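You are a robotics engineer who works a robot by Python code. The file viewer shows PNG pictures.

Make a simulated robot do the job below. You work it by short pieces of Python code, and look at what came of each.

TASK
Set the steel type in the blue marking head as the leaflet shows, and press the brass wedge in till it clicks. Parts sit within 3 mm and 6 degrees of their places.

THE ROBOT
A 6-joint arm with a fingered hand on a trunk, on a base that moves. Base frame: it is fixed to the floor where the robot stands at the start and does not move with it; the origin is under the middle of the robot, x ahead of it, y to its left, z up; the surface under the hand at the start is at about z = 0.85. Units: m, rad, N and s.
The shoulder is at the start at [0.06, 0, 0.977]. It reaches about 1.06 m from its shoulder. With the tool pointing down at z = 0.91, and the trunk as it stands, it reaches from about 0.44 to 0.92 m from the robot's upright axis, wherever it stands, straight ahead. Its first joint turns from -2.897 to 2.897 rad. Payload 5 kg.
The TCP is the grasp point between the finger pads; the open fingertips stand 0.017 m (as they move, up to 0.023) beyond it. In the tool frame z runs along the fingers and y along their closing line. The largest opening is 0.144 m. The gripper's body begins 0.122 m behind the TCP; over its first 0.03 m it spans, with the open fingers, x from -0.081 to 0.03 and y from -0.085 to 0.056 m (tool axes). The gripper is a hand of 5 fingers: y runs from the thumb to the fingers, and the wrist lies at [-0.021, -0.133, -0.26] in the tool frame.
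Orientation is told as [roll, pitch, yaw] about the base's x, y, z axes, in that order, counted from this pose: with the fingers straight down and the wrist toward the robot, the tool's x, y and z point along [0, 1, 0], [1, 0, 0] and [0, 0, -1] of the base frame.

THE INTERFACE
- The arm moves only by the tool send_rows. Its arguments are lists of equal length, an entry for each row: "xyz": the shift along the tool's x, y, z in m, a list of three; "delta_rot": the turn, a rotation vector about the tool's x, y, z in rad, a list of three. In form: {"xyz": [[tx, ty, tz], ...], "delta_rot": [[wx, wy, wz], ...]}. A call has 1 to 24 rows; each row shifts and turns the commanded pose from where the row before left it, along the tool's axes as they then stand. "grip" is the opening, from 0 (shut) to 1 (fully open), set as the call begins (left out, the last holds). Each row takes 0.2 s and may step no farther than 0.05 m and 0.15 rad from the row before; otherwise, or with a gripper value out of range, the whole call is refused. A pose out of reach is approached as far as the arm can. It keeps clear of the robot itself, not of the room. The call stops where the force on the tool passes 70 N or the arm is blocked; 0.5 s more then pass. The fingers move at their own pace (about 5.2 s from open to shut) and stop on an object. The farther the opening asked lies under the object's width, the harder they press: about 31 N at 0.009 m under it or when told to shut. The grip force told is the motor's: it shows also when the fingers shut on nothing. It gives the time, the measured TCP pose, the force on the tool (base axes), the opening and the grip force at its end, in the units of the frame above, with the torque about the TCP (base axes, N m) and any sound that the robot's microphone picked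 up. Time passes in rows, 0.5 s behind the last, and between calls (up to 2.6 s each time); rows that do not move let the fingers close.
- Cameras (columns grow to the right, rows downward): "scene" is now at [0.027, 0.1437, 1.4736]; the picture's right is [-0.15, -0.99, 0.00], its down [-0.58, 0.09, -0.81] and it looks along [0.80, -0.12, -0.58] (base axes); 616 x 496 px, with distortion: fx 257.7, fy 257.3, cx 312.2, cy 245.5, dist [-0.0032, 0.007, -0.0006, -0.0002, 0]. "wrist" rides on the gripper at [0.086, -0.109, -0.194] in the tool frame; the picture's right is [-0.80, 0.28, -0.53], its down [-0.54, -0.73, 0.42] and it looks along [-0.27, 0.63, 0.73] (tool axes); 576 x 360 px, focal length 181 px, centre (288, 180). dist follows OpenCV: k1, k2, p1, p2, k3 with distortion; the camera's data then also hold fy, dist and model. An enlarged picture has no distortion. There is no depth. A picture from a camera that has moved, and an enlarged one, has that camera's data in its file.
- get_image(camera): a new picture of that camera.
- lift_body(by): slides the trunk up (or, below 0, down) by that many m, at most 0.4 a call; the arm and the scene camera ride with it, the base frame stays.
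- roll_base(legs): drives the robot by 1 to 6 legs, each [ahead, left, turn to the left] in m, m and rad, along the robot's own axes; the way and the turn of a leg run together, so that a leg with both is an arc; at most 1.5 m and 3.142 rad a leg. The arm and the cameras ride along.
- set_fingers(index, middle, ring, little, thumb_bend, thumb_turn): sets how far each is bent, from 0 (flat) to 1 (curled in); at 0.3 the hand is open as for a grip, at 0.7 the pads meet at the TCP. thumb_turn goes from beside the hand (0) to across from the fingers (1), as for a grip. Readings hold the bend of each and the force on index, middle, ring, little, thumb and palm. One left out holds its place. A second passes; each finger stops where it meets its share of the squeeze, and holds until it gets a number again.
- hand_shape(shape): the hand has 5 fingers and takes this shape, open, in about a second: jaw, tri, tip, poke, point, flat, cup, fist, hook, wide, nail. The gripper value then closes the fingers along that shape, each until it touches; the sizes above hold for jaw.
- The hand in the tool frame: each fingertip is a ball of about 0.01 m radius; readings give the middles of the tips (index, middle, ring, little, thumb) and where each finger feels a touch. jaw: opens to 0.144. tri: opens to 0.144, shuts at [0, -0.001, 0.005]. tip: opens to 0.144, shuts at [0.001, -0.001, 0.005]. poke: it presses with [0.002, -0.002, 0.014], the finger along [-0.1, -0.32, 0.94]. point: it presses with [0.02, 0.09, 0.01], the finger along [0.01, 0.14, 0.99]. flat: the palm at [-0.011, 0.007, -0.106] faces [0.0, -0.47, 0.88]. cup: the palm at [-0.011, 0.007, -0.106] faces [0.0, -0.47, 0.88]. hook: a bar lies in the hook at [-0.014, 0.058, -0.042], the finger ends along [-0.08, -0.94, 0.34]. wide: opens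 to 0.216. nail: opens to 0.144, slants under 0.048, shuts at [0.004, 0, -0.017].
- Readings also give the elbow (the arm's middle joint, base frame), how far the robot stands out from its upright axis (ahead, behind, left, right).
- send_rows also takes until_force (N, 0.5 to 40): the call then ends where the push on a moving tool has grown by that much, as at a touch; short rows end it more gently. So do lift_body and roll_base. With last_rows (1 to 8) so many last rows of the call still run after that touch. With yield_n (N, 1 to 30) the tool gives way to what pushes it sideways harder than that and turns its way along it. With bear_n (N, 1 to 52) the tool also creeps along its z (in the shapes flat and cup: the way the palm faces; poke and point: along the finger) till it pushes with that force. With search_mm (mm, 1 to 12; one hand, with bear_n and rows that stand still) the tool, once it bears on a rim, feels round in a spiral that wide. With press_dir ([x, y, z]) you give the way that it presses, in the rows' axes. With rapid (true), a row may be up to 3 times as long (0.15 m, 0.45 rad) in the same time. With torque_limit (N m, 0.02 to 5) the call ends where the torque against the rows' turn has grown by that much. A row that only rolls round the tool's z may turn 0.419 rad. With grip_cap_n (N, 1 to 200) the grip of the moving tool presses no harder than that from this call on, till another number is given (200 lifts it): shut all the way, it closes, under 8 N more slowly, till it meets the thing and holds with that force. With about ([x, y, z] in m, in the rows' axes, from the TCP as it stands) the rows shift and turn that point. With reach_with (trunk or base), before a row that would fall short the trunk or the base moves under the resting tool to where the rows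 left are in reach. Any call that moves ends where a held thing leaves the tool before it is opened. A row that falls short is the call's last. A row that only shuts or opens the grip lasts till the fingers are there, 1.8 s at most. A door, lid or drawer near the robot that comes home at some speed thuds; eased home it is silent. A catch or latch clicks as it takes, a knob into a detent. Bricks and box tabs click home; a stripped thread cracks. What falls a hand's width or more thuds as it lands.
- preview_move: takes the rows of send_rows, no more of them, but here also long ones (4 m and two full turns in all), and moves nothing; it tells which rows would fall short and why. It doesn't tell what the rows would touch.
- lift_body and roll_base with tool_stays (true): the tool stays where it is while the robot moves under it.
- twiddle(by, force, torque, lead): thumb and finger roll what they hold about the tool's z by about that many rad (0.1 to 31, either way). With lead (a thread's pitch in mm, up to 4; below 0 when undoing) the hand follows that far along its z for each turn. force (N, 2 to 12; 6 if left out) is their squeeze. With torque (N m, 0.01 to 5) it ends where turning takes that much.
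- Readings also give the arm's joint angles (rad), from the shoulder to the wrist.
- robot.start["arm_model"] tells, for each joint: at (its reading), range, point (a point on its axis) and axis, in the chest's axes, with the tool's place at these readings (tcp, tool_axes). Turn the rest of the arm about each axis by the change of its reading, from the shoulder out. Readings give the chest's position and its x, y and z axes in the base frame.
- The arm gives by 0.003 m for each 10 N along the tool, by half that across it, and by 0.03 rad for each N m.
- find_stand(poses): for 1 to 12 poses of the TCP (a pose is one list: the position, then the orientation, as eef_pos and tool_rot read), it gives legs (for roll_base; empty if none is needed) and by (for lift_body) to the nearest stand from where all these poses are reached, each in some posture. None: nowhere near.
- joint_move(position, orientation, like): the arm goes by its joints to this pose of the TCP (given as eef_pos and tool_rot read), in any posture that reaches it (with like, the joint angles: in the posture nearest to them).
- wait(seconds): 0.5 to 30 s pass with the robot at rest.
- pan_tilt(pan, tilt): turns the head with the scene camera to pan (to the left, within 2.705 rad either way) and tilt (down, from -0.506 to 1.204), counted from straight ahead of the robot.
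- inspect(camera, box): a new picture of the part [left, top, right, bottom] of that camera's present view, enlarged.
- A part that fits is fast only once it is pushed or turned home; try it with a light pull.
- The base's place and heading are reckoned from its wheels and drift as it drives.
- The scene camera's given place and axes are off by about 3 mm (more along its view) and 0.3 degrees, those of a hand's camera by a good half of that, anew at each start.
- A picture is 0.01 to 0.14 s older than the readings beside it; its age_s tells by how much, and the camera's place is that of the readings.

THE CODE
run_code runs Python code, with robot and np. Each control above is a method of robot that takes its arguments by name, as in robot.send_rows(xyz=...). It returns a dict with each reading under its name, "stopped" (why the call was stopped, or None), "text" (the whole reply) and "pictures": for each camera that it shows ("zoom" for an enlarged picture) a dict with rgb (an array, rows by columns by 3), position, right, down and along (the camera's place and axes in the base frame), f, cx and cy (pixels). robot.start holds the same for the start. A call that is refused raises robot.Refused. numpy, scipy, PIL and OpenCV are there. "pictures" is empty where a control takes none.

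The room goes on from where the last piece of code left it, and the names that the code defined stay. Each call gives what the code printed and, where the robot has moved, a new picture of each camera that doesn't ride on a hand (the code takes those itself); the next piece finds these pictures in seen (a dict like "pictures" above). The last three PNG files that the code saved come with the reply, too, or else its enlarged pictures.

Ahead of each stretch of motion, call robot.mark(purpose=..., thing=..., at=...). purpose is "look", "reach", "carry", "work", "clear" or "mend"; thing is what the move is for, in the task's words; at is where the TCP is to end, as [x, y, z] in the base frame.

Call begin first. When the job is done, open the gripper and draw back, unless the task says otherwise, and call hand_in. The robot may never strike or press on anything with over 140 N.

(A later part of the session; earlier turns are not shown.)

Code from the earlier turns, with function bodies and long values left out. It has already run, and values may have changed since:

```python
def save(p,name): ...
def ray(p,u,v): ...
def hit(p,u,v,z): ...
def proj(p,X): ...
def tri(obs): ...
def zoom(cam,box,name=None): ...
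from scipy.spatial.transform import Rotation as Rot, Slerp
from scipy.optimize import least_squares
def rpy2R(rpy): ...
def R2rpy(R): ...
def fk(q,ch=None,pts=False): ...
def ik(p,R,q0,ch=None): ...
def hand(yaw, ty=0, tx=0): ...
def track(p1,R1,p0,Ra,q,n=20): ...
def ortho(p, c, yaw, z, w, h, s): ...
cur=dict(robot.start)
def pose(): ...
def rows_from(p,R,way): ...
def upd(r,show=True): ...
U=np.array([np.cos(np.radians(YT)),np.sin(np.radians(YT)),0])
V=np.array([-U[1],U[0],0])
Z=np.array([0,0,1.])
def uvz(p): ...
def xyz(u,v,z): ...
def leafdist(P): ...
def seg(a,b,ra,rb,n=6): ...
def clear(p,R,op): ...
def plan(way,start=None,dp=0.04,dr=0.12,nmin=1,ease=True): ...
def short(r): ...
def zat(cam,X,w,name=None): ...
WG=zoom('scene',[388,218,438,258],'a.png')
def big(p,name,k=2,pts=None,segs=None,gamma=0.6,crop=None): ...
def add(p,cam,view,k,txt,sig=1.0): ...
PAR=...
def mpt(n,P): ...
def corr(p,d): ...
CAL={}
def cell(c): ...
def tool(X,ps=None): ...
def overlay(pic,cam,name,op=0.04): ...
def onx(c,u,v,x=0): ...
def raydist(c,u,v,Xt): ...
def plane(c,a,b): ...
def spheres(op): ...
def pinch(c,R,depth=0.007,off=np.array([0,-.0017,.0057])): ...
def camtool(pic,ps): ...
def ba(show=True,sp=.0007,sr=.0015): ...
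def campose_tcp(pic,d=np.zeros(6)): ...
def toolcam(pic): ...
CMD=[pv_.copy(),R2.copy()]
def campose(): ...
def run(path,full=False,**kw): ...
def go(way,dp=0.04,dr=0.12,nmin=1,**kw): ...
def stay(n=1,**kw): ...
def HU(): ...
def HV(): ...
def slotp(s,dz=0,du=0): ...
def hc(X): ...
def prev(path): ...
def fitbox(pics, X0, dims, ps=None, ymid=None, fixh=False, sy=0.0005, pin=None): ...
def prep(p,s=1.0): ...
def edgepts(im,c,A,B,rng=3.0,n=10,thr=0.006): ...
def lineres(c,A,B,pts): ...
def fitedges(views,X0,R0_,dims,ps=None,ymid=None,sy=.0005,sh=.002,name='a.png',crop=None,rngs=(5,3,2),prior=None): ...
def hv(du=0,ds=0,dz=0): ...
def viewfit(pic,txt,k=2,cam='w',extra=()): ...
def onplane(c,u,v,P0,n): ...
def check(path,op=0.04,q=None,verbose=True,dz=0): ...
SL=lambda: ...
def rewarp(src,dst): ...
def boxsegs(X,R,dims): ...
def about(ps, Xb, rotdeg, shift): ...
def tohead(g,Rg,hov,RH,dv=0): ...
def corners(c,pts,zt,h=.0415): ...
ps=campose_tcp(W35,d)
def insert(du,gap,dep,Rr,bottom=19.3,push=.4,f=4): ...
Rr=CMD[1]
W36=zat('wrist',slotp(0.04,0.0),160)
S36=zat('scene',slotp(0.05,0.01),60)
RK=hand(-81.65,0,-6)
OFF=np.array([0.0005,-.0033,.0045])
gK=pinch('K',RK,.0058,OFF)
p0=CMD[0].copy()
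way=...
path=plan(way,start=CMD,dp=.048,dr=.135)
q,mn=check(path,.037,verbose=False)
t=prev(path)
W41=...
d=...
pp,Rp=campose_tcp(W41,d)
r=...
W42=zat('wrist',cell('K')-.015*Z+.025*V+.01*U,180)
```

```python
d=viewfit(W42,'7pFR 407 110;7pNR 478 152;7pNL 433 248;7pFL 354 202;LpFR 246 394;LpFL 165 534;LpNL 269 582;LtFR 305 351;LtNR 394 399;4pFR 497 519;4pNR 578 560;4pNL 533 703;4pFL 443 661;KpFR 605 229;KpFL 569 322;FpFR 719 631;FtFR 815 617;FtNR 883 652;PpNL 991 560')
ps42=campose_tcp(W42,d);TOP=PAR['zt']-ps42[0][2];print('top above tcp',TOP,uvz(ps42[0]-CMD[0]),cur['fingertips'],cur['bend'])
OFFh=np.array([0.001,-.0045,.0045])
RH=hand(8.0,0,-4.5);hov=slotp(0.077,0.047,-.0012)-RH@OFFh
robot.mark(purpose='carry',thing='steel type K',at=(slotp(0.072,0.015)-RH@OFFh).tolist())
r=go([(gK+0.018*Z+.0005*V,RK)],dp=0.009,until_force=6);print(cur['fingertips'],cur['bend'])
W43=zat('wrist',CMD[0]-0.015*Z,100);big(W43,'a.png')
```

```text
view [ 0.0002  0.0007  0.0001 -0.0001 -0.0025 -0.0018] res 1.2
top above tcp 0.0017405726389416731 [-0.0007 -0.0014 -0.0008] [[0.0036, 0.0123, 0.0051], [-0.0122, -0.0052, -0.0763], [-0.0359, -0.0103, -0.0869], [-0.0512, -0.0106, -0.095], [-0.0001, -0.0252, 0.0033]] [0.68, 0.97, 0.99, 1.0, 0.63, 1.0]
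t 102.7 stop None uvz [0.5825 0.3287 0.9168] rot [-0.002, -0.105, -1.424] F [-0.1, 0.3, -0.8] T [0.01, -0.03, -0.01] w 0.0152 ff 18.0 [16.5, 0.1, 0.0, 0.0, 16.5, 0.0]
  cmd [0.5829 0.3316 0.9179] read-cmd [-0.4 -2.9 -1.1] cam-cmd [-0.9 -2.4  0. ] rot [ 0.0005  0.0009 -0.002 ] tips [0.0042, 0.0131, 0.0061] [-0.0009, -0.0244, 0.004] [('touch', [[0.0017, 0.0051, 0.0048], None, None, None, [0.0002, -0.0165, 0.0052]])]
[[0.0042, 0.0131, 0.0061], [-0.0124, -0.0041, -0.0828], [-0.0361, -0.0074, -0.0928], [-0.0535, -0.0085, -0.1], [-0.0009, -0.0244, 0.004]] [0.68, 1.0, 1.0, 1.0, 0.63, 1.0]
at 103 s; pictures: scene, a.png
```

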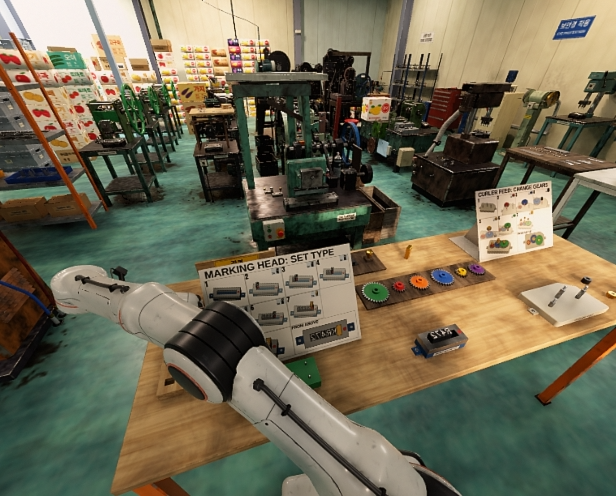

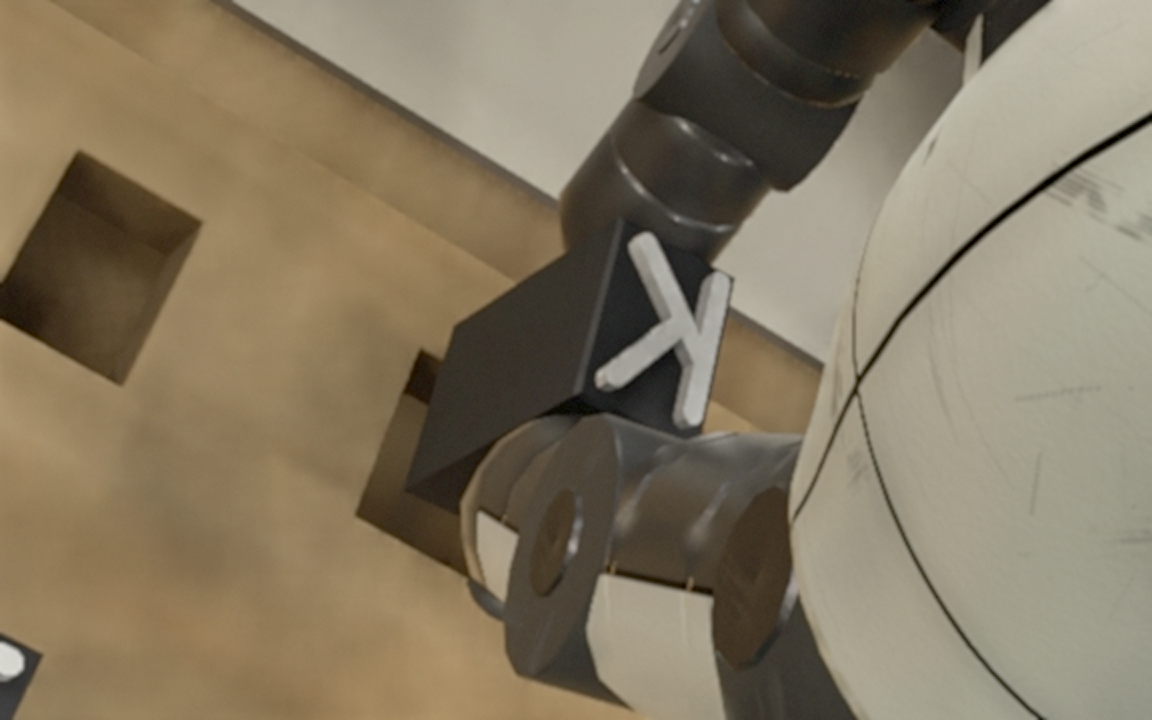

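```python
d=viewfit(W43,'7pFR 79 149;7pNR 204 222;7pNL 122 387;KpFR 420 348;KpFL 355 515;LtNR 43 655')
c=corr(W43,CAL['w']+d);ps=campose_tcp(W43,d);zt=ps[0][2]+TOP
P={n:hit(c,uv[0]/2-.25,uv[1]/2-.25,zt if n[0]=='t' else zt-.0404) for n,uv in {'tFR':(621,217),'tNR':(735,279),'tFL':(577,394),'bFR':(456,326),'bFL':(405,488)}.items()}
for n in P: print(n,uvz(P[n]))
e1=(P['tFR']-P['tFL']+P['bFR']-P['bFL']);e1/=np.linalg.norm(e1);e3=(P['tFR']+P['tFL']-P['bFR']-P['bFL']);e3/=np.linalg.norm(e3);e2=np.cross(e3,e1);e2/=np.linalg.norm(e2);e1=np.cross(e2,e3)
Rt=np.array([e1,e2,e3]).T;Xb=(P['bFR']+P['bFL'])/2-.0079*e2
RH=np.array([HU(),HV(),Z]).T@Rt.T@ps[1];bt=tool(Xb,ps);print(np.degrees(R2rpy(RH)),bt)
hov=slotp(0.077,0.0125,-.0012)-RH@bt
way=tohead(gK,RK,hov,RH,dv=.010);way[-2]=(way[-2][0],Rot.from_euler('z',-2,degrees=True).as_matrix()@RH)
path=plan(way,start=CMD,dp=.048,dr=.135);q,mn=check(path,.02,verbose=False);t=prev(path);print(len(path),mn,t[:200],[hc(p_).round(0) for p_,_ in path[-4:]],[uvz(p_).round(3) for p_,_ in path[:4]])
if t.startswith('every') and mn>.01 and len(path)<=24 and Rot.from_matrix(RH@hand(8,0,-4.5).T).magnitude()<.1:
    r=run(path)
    W44=zat('wrist',slotp(0.04,0.0),150);big(W44,'a.png')
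    W45=zat('wrist',slotp(0.06,0.018),96);big(W45,'b.png',gamma=.45)
    S44=zat('scene',slotp(0.05,0.01),60);big(S44,'c.png')
```

```text
view [-0.0006  0.0001 -0.0011  0.0003 -0.0015 -0.0021] res 1.1
tFR [0.5919 0.3241 0.9199]
tNR [0.5761 0.3231 0.9199]
tFL [0.5906 0.3465 0.9199]
bFR [0.5916 0.3217 0.8795]
bFL [0.5905 0.3441 0.8795]
[ 0.1342 -2.4903  4.756 ] [ 0.0004 -0.0062  0.0382]
21 0.012561474592360362 every row is in reach
fingertips at the last pose, as now bent (base frame): [[0.449, -0.33, 0.935], [0.429, -0.347, 1.023], [0.428, -0.372, 1.032], [0.428, -0.389, 1.039], [0.412, -0.337, 0.935]] [array([ 47.,  15., 114.]), array([ 28.,  56., 102.]), array([ 7., 78., 74.]), array([ 3., 78., 51.])] [array([0.582, 0.336, 0.941]), array([0.558, 0.355, 0.973]), array([0.519, 0.36 , 0.993]), array([0.497, 0.322, 1.009])]
t 108.4 stop None uvz [ 0.3809 -0.3951  0.9399] rot [0.004, -0.045, 0.081] F [0.6, 0.3, -1.0] T [-0.01, -0.03, -0.02] w 0.015 ff 18.0 [16.4, 0.1, 0.0, 0.1, 16.3, 0.0]
  cmd [ 0.3808 -0.3918  0.9425] read-cmd [ 0.  -3.3 -2.6] cam-cmd [ 0.6 -2.9 -1.6] rot [-0.0001 -0.0012 -0.0034] tips [0.0009, 0.0127, 0.0057] [0.0008, -0.024, 0.0046] [('touch', [[0.0014, 0.0062, 0.0046], None, None, None, [0.0002, -0.016, 0.0048]])]
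at 108 s; pictures: scene, a.png, b.png, c.png
```

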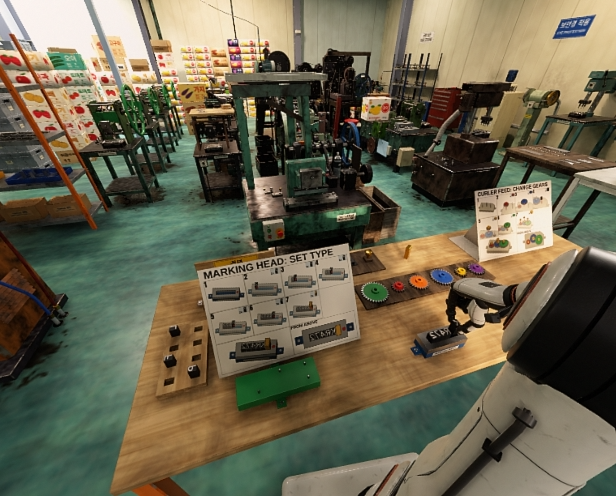

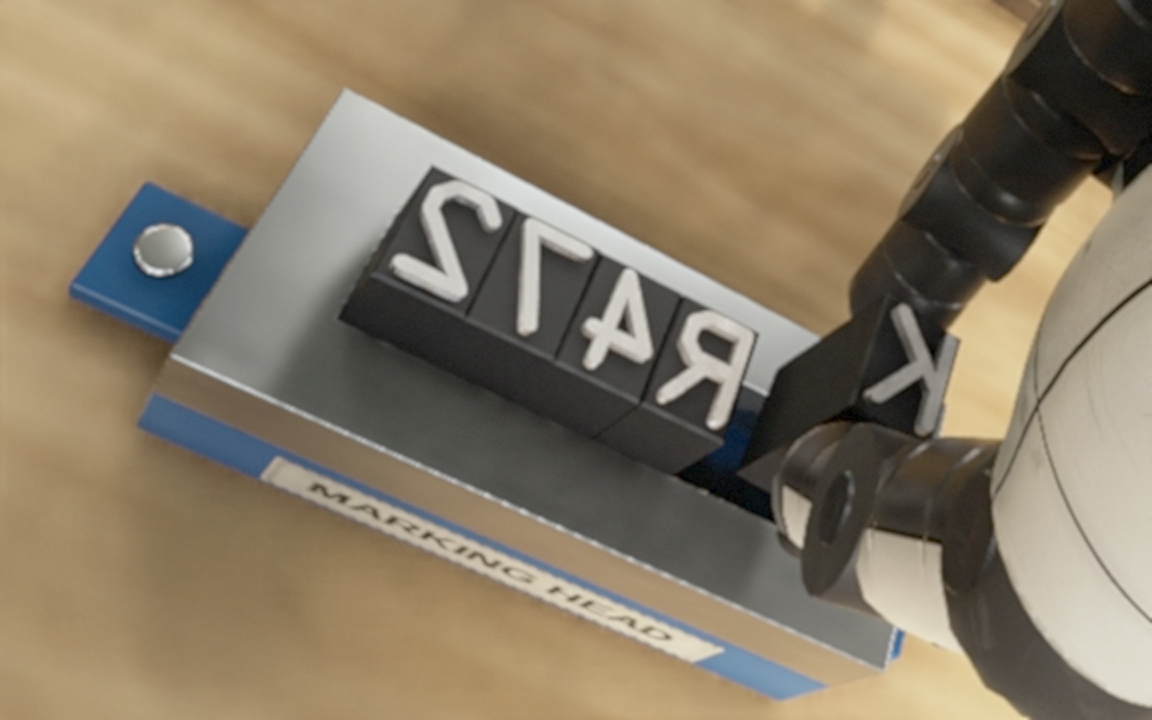

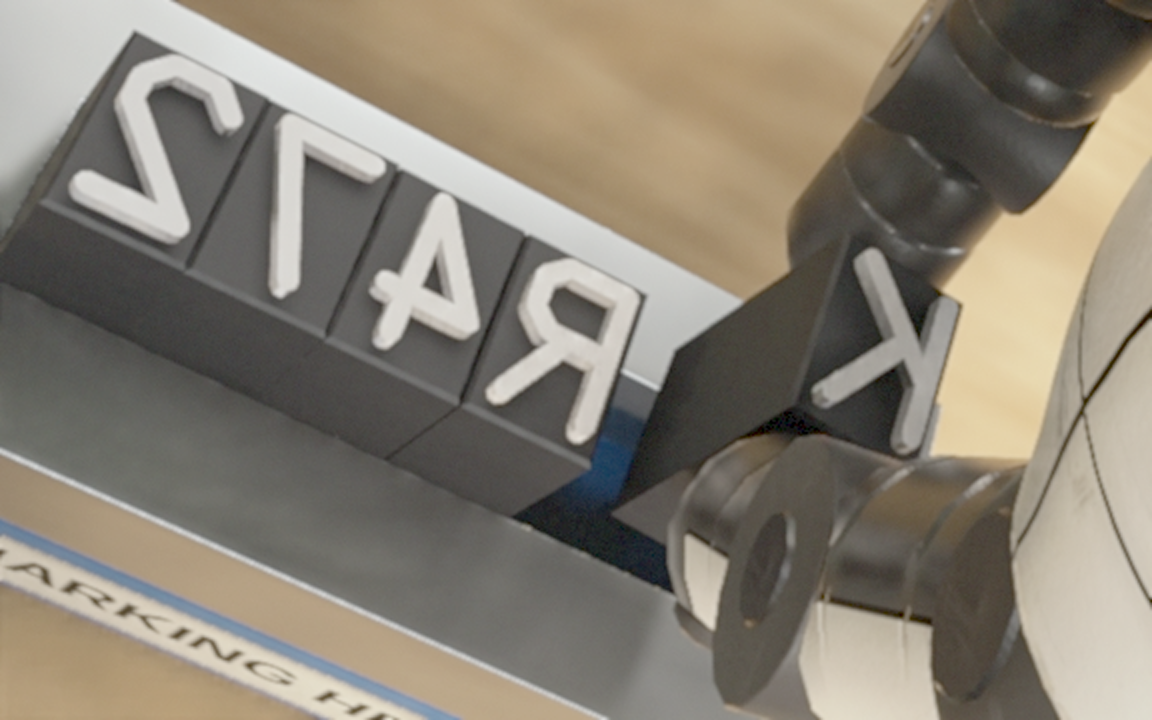

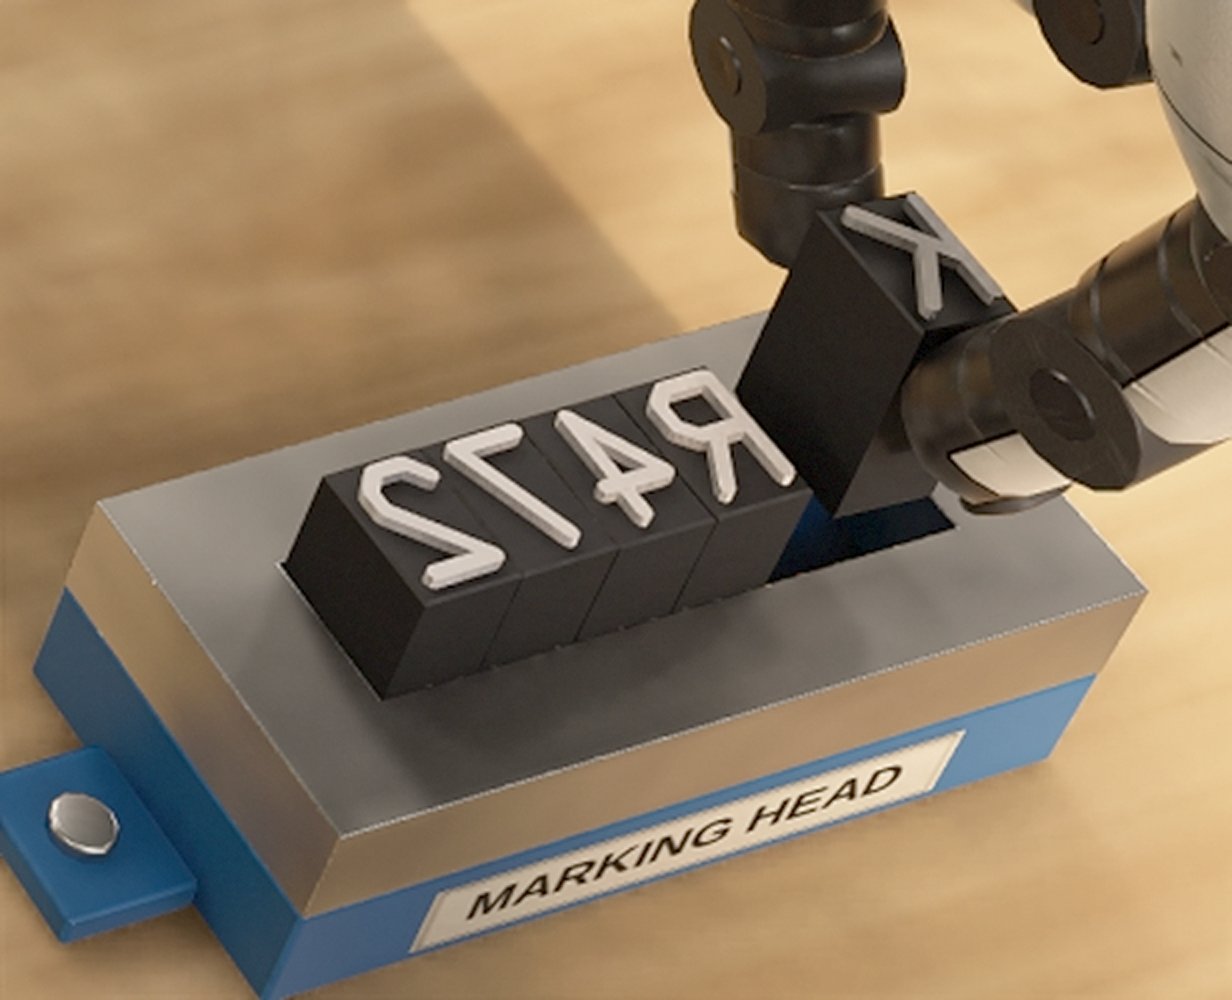

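```python
d=viewfit(W44,'HtFL 345 87;HtNL 171 355;HbNL 136 425;HtNR 885 669;HbNR 779 702;HsNL 338 318')
c=corr(W45,CAL['w']+d);ps=campose_tcp(W45,d);print('tcp',hc(ps[0]),'pinch',hc(ps[0]+ps[1]@np.array([.001,-.005,.0045])))
ds=viewfit(S44,'HtFL 99 501;HtNL 340 836;HtNR 1148 591;HbFL 33 668;HbNR 1048 758;HsFL 278 563;HsNL 385 701;HsNR 956 527',cam='s');cs=corr(S44,CAL['s']+ds)
zt=ps[0][2]+TOP
corners(c,{'bNL':(612,514),'bFL':(675,351),'tFL':(842,231),'tNL':(796,406),'tFR':(962,305)},zt,.0404)
corners(cs,{'tFL':(818,212),'bNL':(834,517),'bNR':(928,494),'tNL':(925,333),'bFL':(735,391)},zt,.0404)
print('seated');corners(c,{'t2FL':(135,31),'tRFR':(648,295),'tRNR':(590,467)},PAR['hz']+.021)
corners(cs,{'t2FL':(325,477),'tRFR':(706,365),'tRNR':(813,488),'t2NL':(425,605)},PAR['hz']+.021)
```

```text
view [ 0.0002  0.0001  0.001   0.0008  0.0008 -0.0007] res 1.5
tcp [ 4.7384 81.2953 48.8269] pinch [ 0.0183 80.0005 44.1051]
view [ 0.0001 -0.0002  0.0001 -0.0006 -0.0003 -0.0003] res 1.9
   bNL [-10.24  72.6   10.17]
   bFL [11.49 73.75 10.17]
   tFL [11.87 72.71 50.57]
   tNL [-9.   73.05 50.57]
   tFR [10.9  88.97 50.57]
   tFL [12.22 74.05 50.57]
   bNL [-9.91 73.44 10.17]
   bNR [-10.57  89.03  10.17]
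   tNL [-8.97 73.82 50.57]
   bFL [11.84 74.62 10.17]
seated
   t2FL [10.45  0.15 21.  ]
   tRFR [10.58 64.43 21.  ]
   tRNR [-11.16  64.5   21.  ]
   t2FL [10.63  0.47 21.  ]
   tRFR [11.02 64.96 21.  ]
   tRNR [-10.48  65.23  21.  ]
   t2NL [-10.84   0.69  21.  ]
at 108 s; pictures: none, as the robot has not moved
```

```python
CMD[0]=ps[0].copy();Xb=slotp(.0811,.0102,.0003)
def insert2(Xb,rot,du,gap,dep,bottom=19.3,push=.4,f=4):
    rest=min(gap,2.5);g0=gap-rest
    pts=[(g0*.5,dep*.3,.5),(g0,dep*.6,1),(g0,dep*.85,1),(g0,dep+1.5,1),(g0+rest*.3,dep+6,1),(g0+rest*.6,dep+11,1),(g0+rest*.9,dep+15.5,1),(gap+push*.6,dep+bottom-1.5,1),(gap+push,dep+bottom,1)]
    path=[about(CMD,Xb,np.array(rot)*k,hv(du*k,-a,-b)) for a,b,k in pts]
    r=run(path,until_force=f);CMD[1]=path[-1][1];return r
r=insert2(Xb,[0,-.8,2.6],-.25,8.7,9.4)
W46=zat('wrist',slotp(0.04,0.0),165);big(W46,'a.png')
S46=zat('scene',slotp(0.05,0.01),60);big(S46,'b.png')
```

```text
t 110.5 stop None uvz [ 0.3812 -0.3859  0.913 ] rot [0.003, -0.059, 0.125] F [1.9, -2.0, 0.1] T [-0.02, -0.04, -0.02] w 0.015 ff 17.9 [17.1, 0.1, 0.0, 0.1, 15.9, 0.0]
  cmd [ 0.3815 -0.3861  0.9118] read-cmd [-0.3  0.2  1.2] cam-cmd [-0.6  0.8  1.5] rot [-0.0013 -0.0002 -0.0033] tips [0.0009, 0.0127, 0.0057] [-0.0023, -0.0242, 0.0046] [('touch', [[0.0008, 0.0064, 0.0051], None, None, None, [-0.0015, -0.0154, 0.0039]])]
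at 111 s; pictures: scene, a.png, b.png
```

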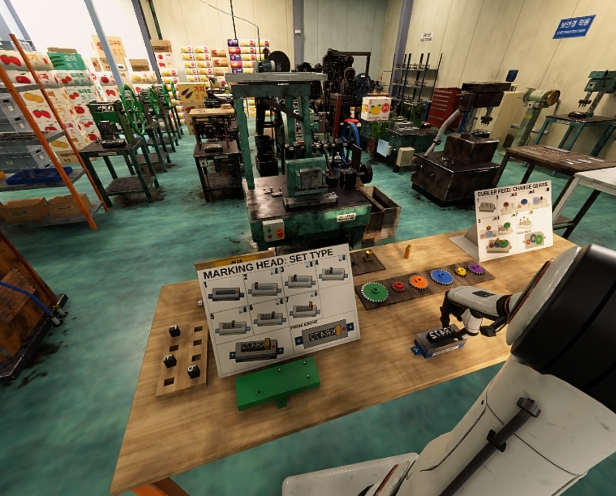

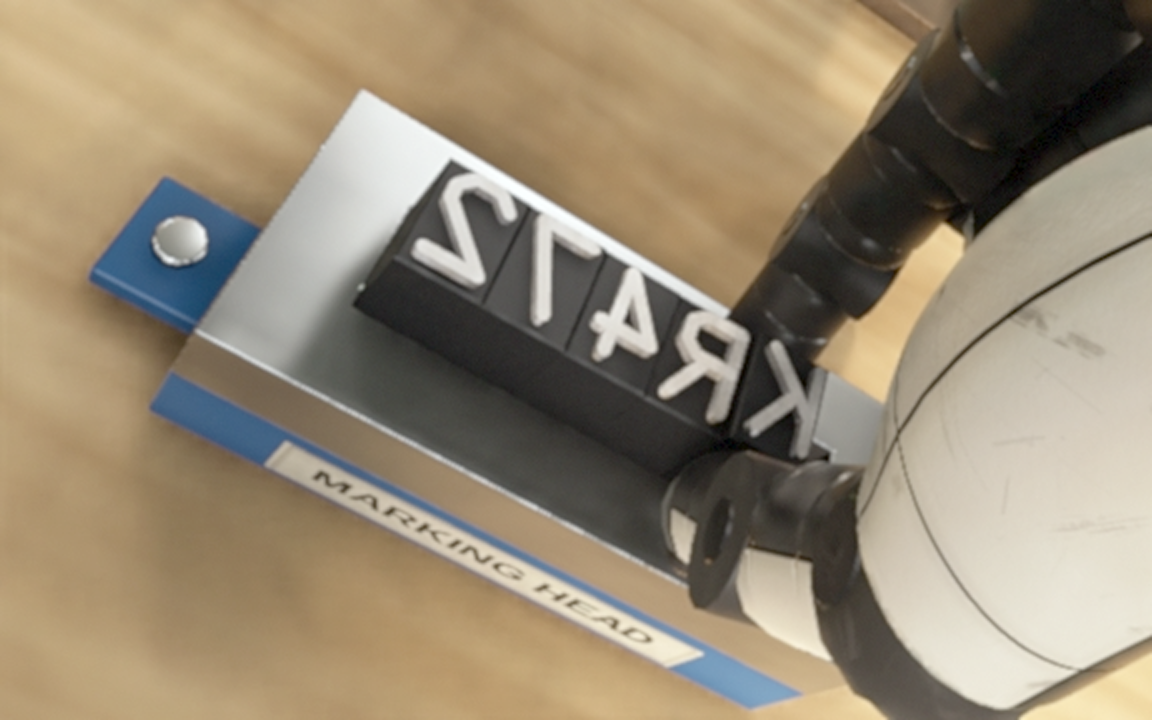

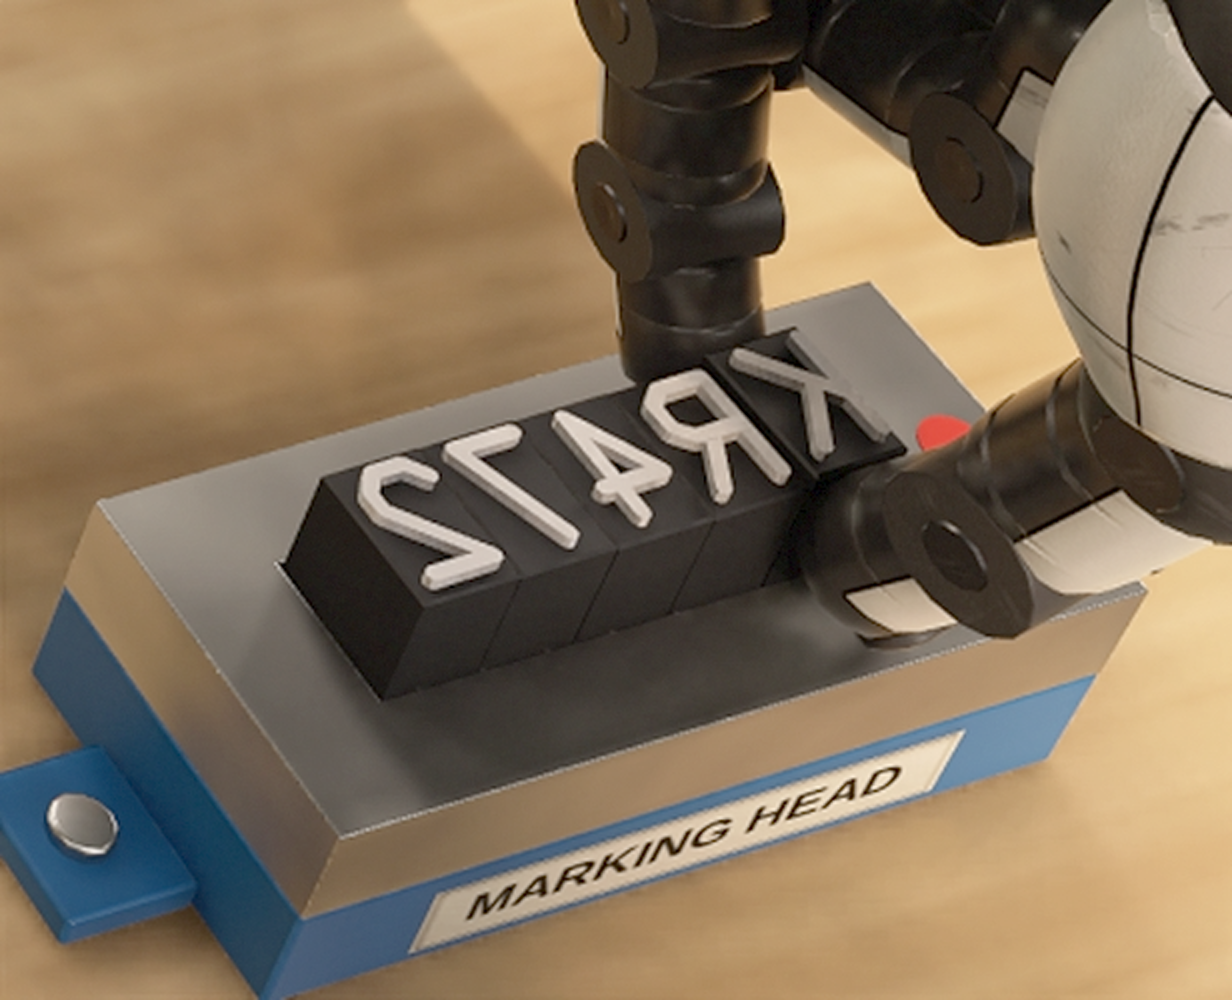

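```python
r=run([(CMD[0]+hv(0.2,.3,-1.5),CMD[1])],until_force=3)
robot.mark(purpose='clear',thing='steel type K',at=(CMD[0]+0.035*Z).tolist())
r=stay(1,grip=0.056/0.144,grip_cap_n=200)
S47=zat('scene',slotp(0.05,0.01),60);big(S47,'a.png')
WG3=zat('scene',[.84,-.394,.88],42);big(WG3,'b.png',gamma=.9)
WG4=zat('wrist',[.84,-.394,.88],96);big(WG4,'c.png',gamma=.9)
```

```text
t 111.6 stop stopped in row 1: the force on the tool changed by as much as was asked; the commanded pose now lies on the row's line, as far along as the tool got uvz [ 0.382  -0.3859  0.9104] rot [0.003, -0.059, 0.125] F [0.9, -2.5, -0.6] T [-0.01, -0.02, 0.03] w 0.015 ff 17.9 [16.7, 0.0, 0.1, 0.0, 16.2, 0.0]
time: 111.6
eef_pos: [0.4348, -0.3252, 0.9104]
tool_rot: [0.003, -0.059, 0.125]
force: [0.9, -2.5, -0.6]
ft_torque: [-0.01, -0.02, 0.03]
grip_width: 0.015
finger_force: 17.9
shape: tip
bend: [0.67, 1.0, 1.0, 1.0, 0.63, 1.0]
finger forces: [16.7, 0.0, 0.1, 0.0, 16.2, 0.0]
fingertips: [[0.0009, 0.0127, 0.0057], [-0.0114, -0.0038, -0.0839], [-0.0355, -0.0063, -0.0932], [-0.053, -0.0083, -0.1011], [-0.0023, -0.0242, 0.0046]]
touch: [[0.0016, 0.006, 0.0052], -, -, -, [-0.001, -0.0153, 0.0039]]
joint angles: [1.009, 0.154, 0.0, 2.122, 0.726, 0.923, -2.063]
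elbow: [0.1125, -0.0809, 1.3991]
joints allow a turn about the tool's z of: [0.698, -1.222]
trunk travel left (down, up): [-0.465, 0.125]
robot x, y, heading: [0.0002, 0.0019, 0.001]
stands out: [0.49, 0.319, 0.319, 0.426]
chest position: [0.0002, -0.0011, 1.0557]
chest axes: [[1.0, 0.0, -0.0004], [0.0, 1.0, 0.0007], [0.0004, -0.0007, 1.0]]
head pan, tilt: [-0.148, 0.621]
stopped in row 1: the force on the tool changed by as much as was asked; the commanded pose now lies on the row's line, as far along as the tool got
  cmd [ 0.3821 -0.3854  0.9116] read-cmd [-0.2 -0.5 -1.2] cam-cmd [0.1 0.2 0.6] rot [-0.0022  0.0006 -0.0002] tips [0.0009, 0.0127, 0.0057] [-0.0023, -0.0242, 0.0046] [('touch', [[0.0016, 0.006, 0.0052], None, None, None, [-0.001, -0.0153, 0.0039]]), ('stopped in row 1', "the force on the tool changed by as much as was asked; the commanded pose now lies on the row's line, as far along as the tool got")]
t 113.3 stop None uvz [ 0.3821 -0.3856  0.91  ] rot [0.003, -0.059, 0.125] F [0.0, -0.6, 0.1] T [-0.02, -0.02, 0.0] w 0.0553 ff 0.2 [0.0, 0.0, 0.1, 0.0, 0.0, 0.0]
  cmd [ 0.3821 -0.3854  0.9116] read-cmd [-0.  -0.2 -1.6] cam-cmd [0.3 0.5 0.2] rot [-0.0019  0.0008  0.0006] tips [-0.0003, 0.039, 0.0067] [-0.0002, -0.041, 0.0047] [('mean force', [0.46, -0.87, -0.22])]
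at 113 s; pictures: scene, a.png, b.png, c.png
```

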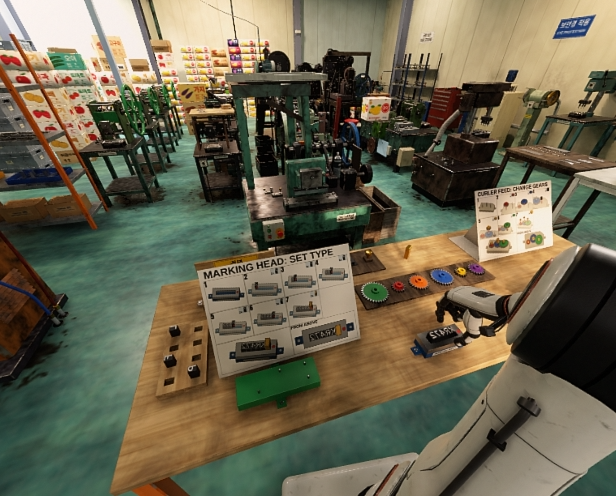

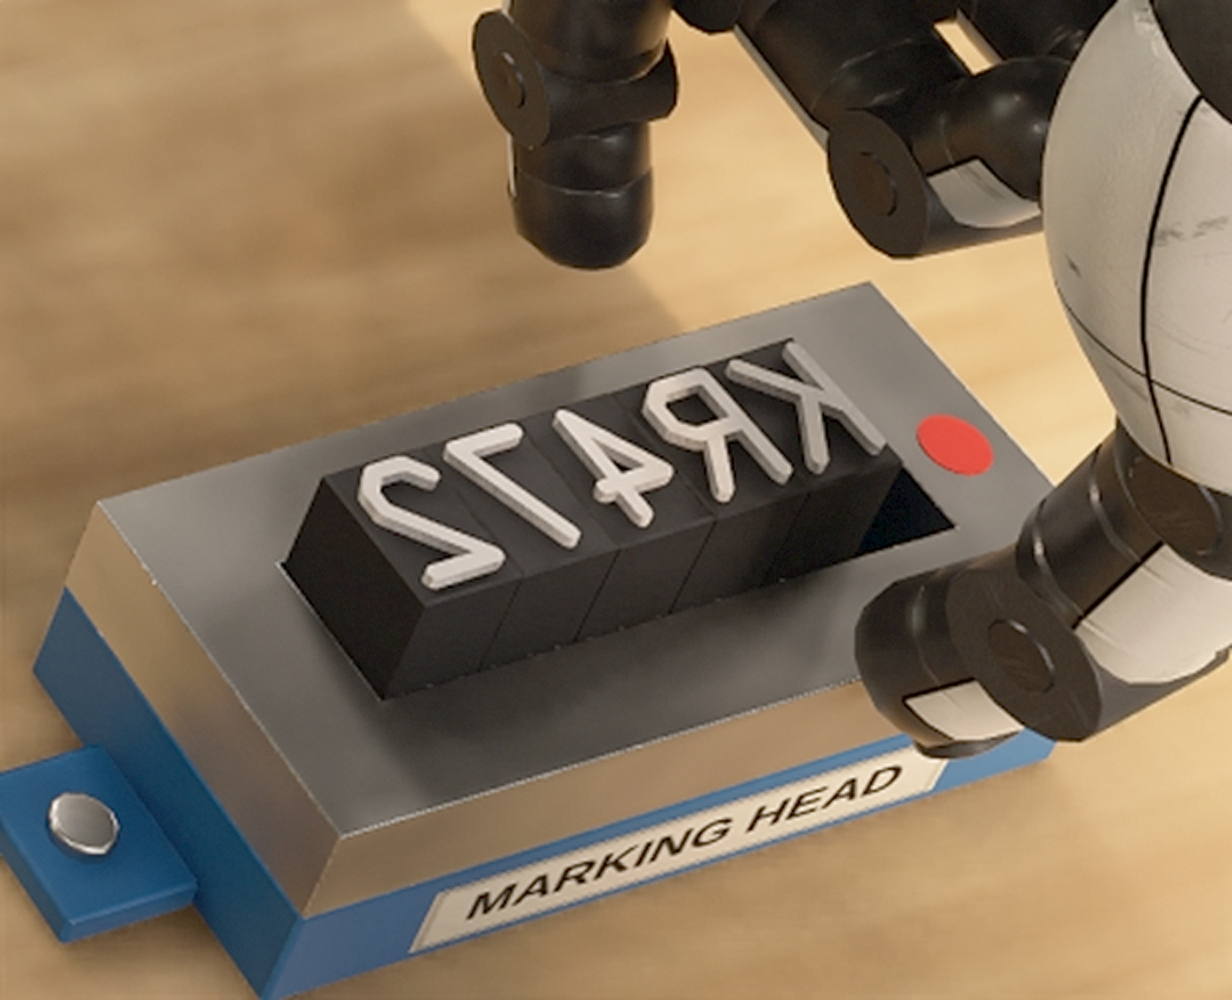

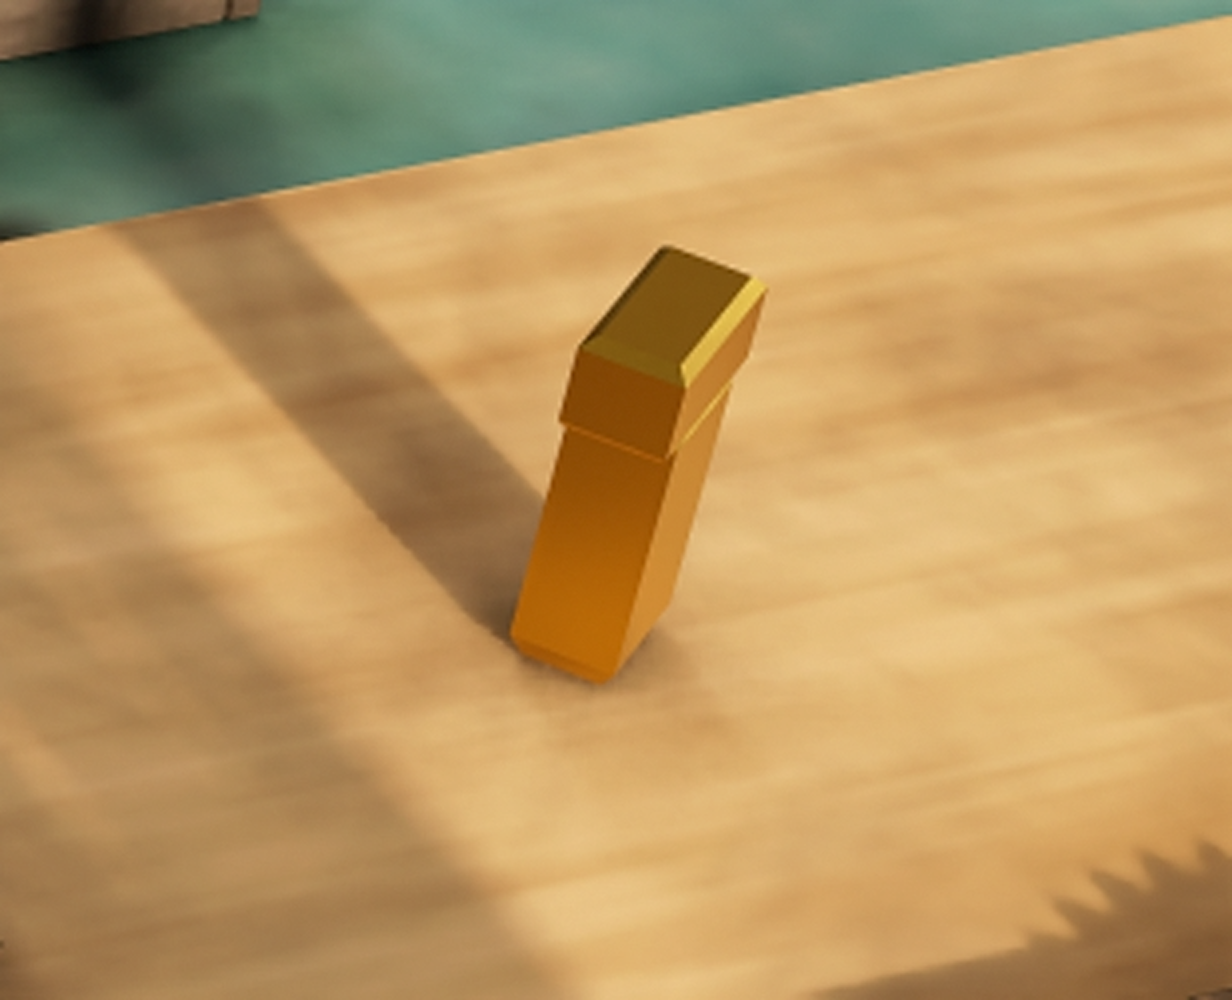

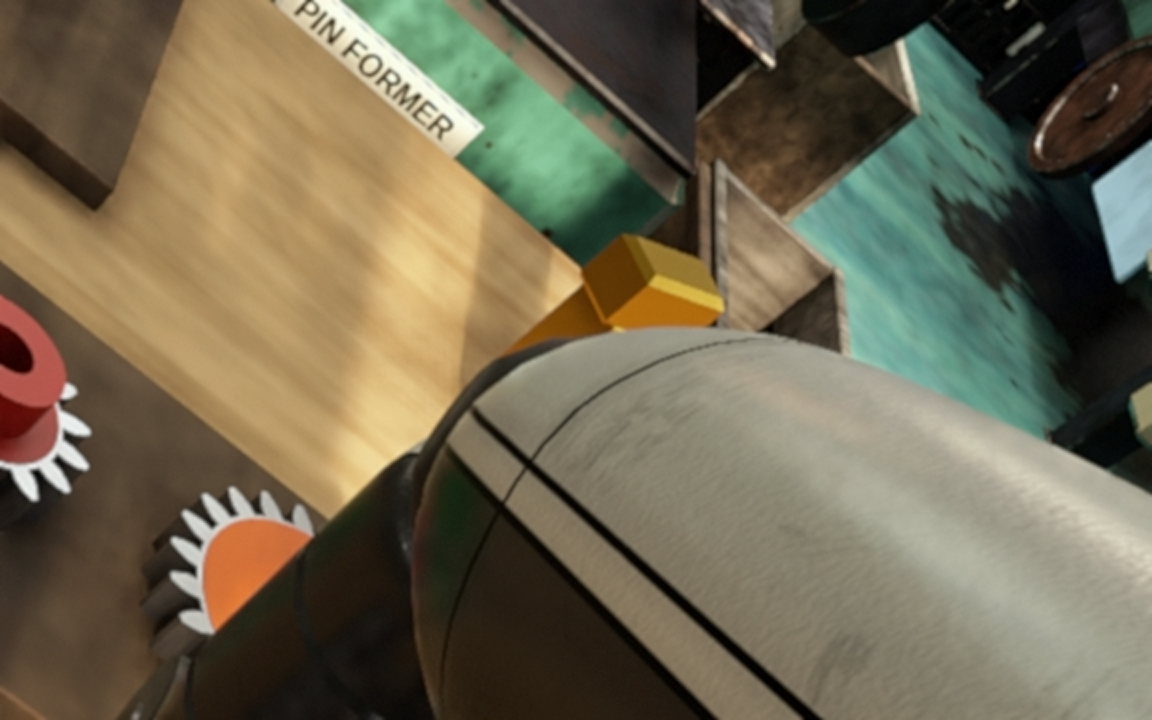

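```python
WP=dict(x=.84,y=-.394,yaw=-.9,a=.011,b=.008,A=.016,B=.008,zu=.058,zl=.045,zc=.002,z0=.8504)
def wpt(n,P):
    u=np.array([np.cos(P['yaw']),np.sin(P['yaw']),0]);v=np.array([-u[1],u[0],0]);su=1 if n[1]=='F' else -1;sv=1 if n[2]=='L' else -1
    a,b=(P['a'],P['b']) if n[0]=='c' else (P['A'],P['B'])
    return np.array([P['x'],P['y'],P['z0']+P['z'+n[0]]])+su*a*u+sv*b*v
WO=[(WG3,'s',2,{'uNL':(578,349),'uNR':(686,388),'uFR':(768,289),'lNL':(559,420),'lNR':(668,459),'lFR':(748,358),'cNL':(510,634),'cNR':(617,675),'cFR':(674,603)}),
(WG4,'w',2,{'uNL':(622,234),'uNR':(648,284),'uFR':(724,310),'lNL':(581,271),'lNR':(607,323)}),
(WG,'s',1,{'uNL':(274,179),'uNR':(322,194),'uFR':(356,153),'lNL':(266,211),'lNR':(314,226),'cNL':(243,311),'cNR':(289,327)})]
def wfit():
    keys=list(WP);n=len(keys)
    def f(x):
        P=dict(zip(keys,x));r=[(P['z0']-PAR['hb'])/.001,(P['zc']-.002)/.0005]
        for i,(p,cam,k,dd) in enumerate(WO):
            d=x[n+6*i:n+6*i+6];c=corr(p,CAL[cam]+d);r+=list(d/np.array([.001,.001,.001,.002,.002,.002])*(2 if cam=='s' else 1))
            for nm,uv in dd.items(): r+=list((proj(c,wpt(nm,P))-((np.array(uv)+.5)/k-.5))/.8)
        return np.array(r)
    s=least_squares(f,np.r_[[WP[k] for k in keys],np.zeros(6*len(WO))],x_scale=1e-3);WP.update(zip(keys,s.x));sd=np.sqrt(np.diag(np.linalg.pinv(s.jac.T@s.jac)))
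    print({k:(round(float(WP[k]),4),round(float(e),4)) for k,e in zip(keys,sd)},np.degrees(WP['yaw']),np.abs(s.fun).max());return s.x[n:].reshape(-1,6)
wfit()
ch=np.array(cur['chest position'])
for dy in (0,90):
  for tx in(0,-3,-6):
    RW=hand(np.degrees(WP['yaw'])+dy,0,tx);gW=np.array([WP['x'],WP['y'],WP['z0']+(WP['zu']+WP['zl'])/2])-RW@OFF
    q,e=ik(gW,RW,[.45,.9,0,.9,0,1.5,0],ch);print(dy,tx,gW,q,round(e,4),ik(gW+.07*Z-.02*RW[:,1],RW,q,ch),robot.find_stand(poses=[list(gW)+list(R2rpy(RW)),list(gW+.04*Z)+list(R2rpy(RW))])['text'])
```

```text
{'x': (0.8451, 0.0019), 'y': (-0.3938, 0.0012), 'yaw': (-0.8088, 0.0048), 'a': (0.0112, 0.0002), 'b': (0.0081, 0.0001), 'A': (0.0158, 0.0001), 'B': (0.008, 0.0001), 'zu': (0.0578, 0.0005), 'zl': (0.045, 0.0005), 'zc': (0.0021, 0.0005), 'z0': (0.8507, 0.0009)} -46.342157707968504 1.516545463759229
0 0 [ 0.847  -0.3965  0.9066] [ 0.432   1.1271  0.      0.5526 -0.5663  1.0191  0.2254] 0.0 (array([ 0.4219,  0.9965,  0.    ,  0.6173, -0.5829,  1.0986,  0.1891]), np.float64(1.3575517532237142e-09)) legs: [[0.15, -0.075, 0.0]]
by: 0.1
0 -3 [ 0.8469 -0.3964  0.9068] [ 0.4252  1.0445  0.      0.7191 -0.5905  0.8731  0.34  ] 0.0 (array([ 0.4147,  0.9203,  0.    ,  0.7709, -0.5985,  0.9581,  0.2935]), np.float64(9.176231770397382e-08)) legs: [[0.15, 0.0, 0.0]]
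by: 0.1
0 -6 [ 0.8467 -0.3962  0.9069] [ 0.4183  0.9868  0.      0.8414 -0.6397  0.7552  0.458 ] 0.0 (array([ 0.4075,  0.8644,  0.    ,  0.8893, -0.6351,  0.8404,  0.4001]), np.float64(8.13121402338015e-09)) legs: [[0.075, -0.15, 0.0]]
by: 0.0
90 0 [ 0.8478 -0.3919  0.9066] [ 0.6144  1.3326  0.      0.2051  0.1859  1.5629 -1.8839] 0.0737 (array([ 0.6395,  1.2486,  0.    ,  0.2051,  0.1487,  1.6519, -1.8915]), np.float64(0.07963168931409774)) legs: [[0.15, -0.3, 0.0]]
by: 0.1
90 -3 [ 0.8477 -0.392   0.9068] [ 0.6298  1.3408  0.      0.2051  0.2403  1.563  -1.9056] 0.0713 (array([ 0.6551,  1.2581,  0.    ,  0.2051,  0.2035,  1.6497, -1.9085]), np.float64(0.07684725839590065)) legs: [[0.15, -0.225, 0.0]]
by: 0.1
90 -6 [ 0.8475 -0.3922  0.9069] [ 0.6447  1.3499  0.      0.2051  0.2943  1.5641 -1.928 ] 0.069 (array([ 0.6701,  1.2684,  0.    ,  0.2051,  0.2579,  1.6483, -1.9264]), np.float64(0.07421595596919374)) legs: [[0.15, -0.225, 0.0]]
by: 0.1
at 113 s; pictures: scene
```

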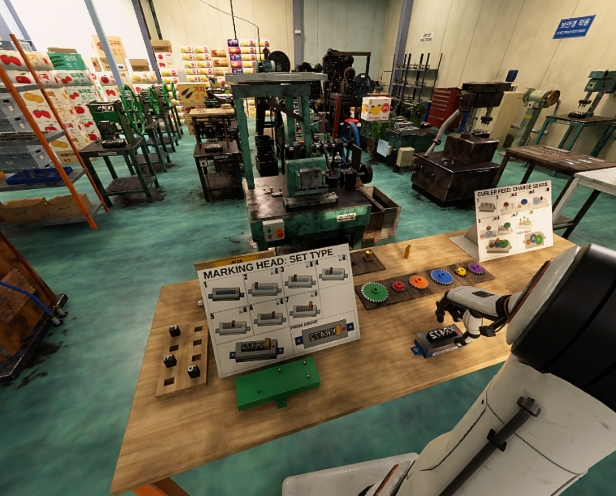

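```python
OFFw=np.array([0.0003,-.0015,.0045])
RW=hand(np.degrees(WP['yaw']),-5,-2);gW=np.array([WP['x'],WP['y'],WP['z0']+.0515])-RW@OFFw
p0=CMD[0].copy()
way=[(p0+.034*Z,CMD[1]),(p0+.055*Z+.06*U,hand(0,-1,-3)),(gW+.055*Z-.05*U+.012*V,hand(-42,-5,-2)),(gW+.032*Z,RW)]
path=plan(way,start=CMD,dp=.046,dr=.135);q,mn=check(path,.05,verbose=False);t=prev(path+[(gW-.003*Z,RW)]);print(len(path),mn,q,t[:250])
if t.startswith('every'):
    robot.mark(purpose='reach',thing='brass wedge',at=gW.tolist())
    r=run(path,grip=0.047/0.144);print(cur['fingertips'])
    W50=zat('wrist',[WP['x'],WP['y'],.89],96);big(W50,'a.png',gamma=.8)
    S50=zat('scene',[WP['x'],WP['y'],.90],50);big(S50,'b.png',gamma=.8)
```

```text
12 0.13860035793169181 [ 0.3975  1.121   0.      0.4954 -0.6999  1.1098  0.2208] every row is in reach
fingertips at the last pose, as now bent (base frame): [[0.872, -0.422, 0.897], [0.835, -0.392, 0.969], [0.816, -0.403, 0.984], [0.805, -0.413, 0.993], [0.817, -0.365, 0.897]]
t 116.4 stop None uvz [ 0.7783 -0.513   0.9363] rot [-0.087, -0.03, -0.805] F [0.3, -0.1, -0.1] T [-0.01, 0.02, 0.02] w 0.0455 ff 0.1 [0.0, 0.0, 0.0, 0.0, 0.0, 0.1]
  cmd [ 0.7785 -0.5154  0.9388] read-cmd [-0.1  2.5 -2.5] cam-cmd [ 0.9  3.1 -2.5] rot [0.0037 0.0025 0.0066] tips [-0.0003, 0.0331, 0.0056] [-0.0003, -0.0357, 0.0037] []
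[[-0.0003, 0.0331, 0.0056], [-0.0119, -0.005, -0.0673], [-0.0351, -0.0102, -0.0784], [-0.0514, -0.0119, -0.0875], [-0.0003, -0.0357, 0.0037]]
at 117 s; pictures: scene, a.png, b.png
```

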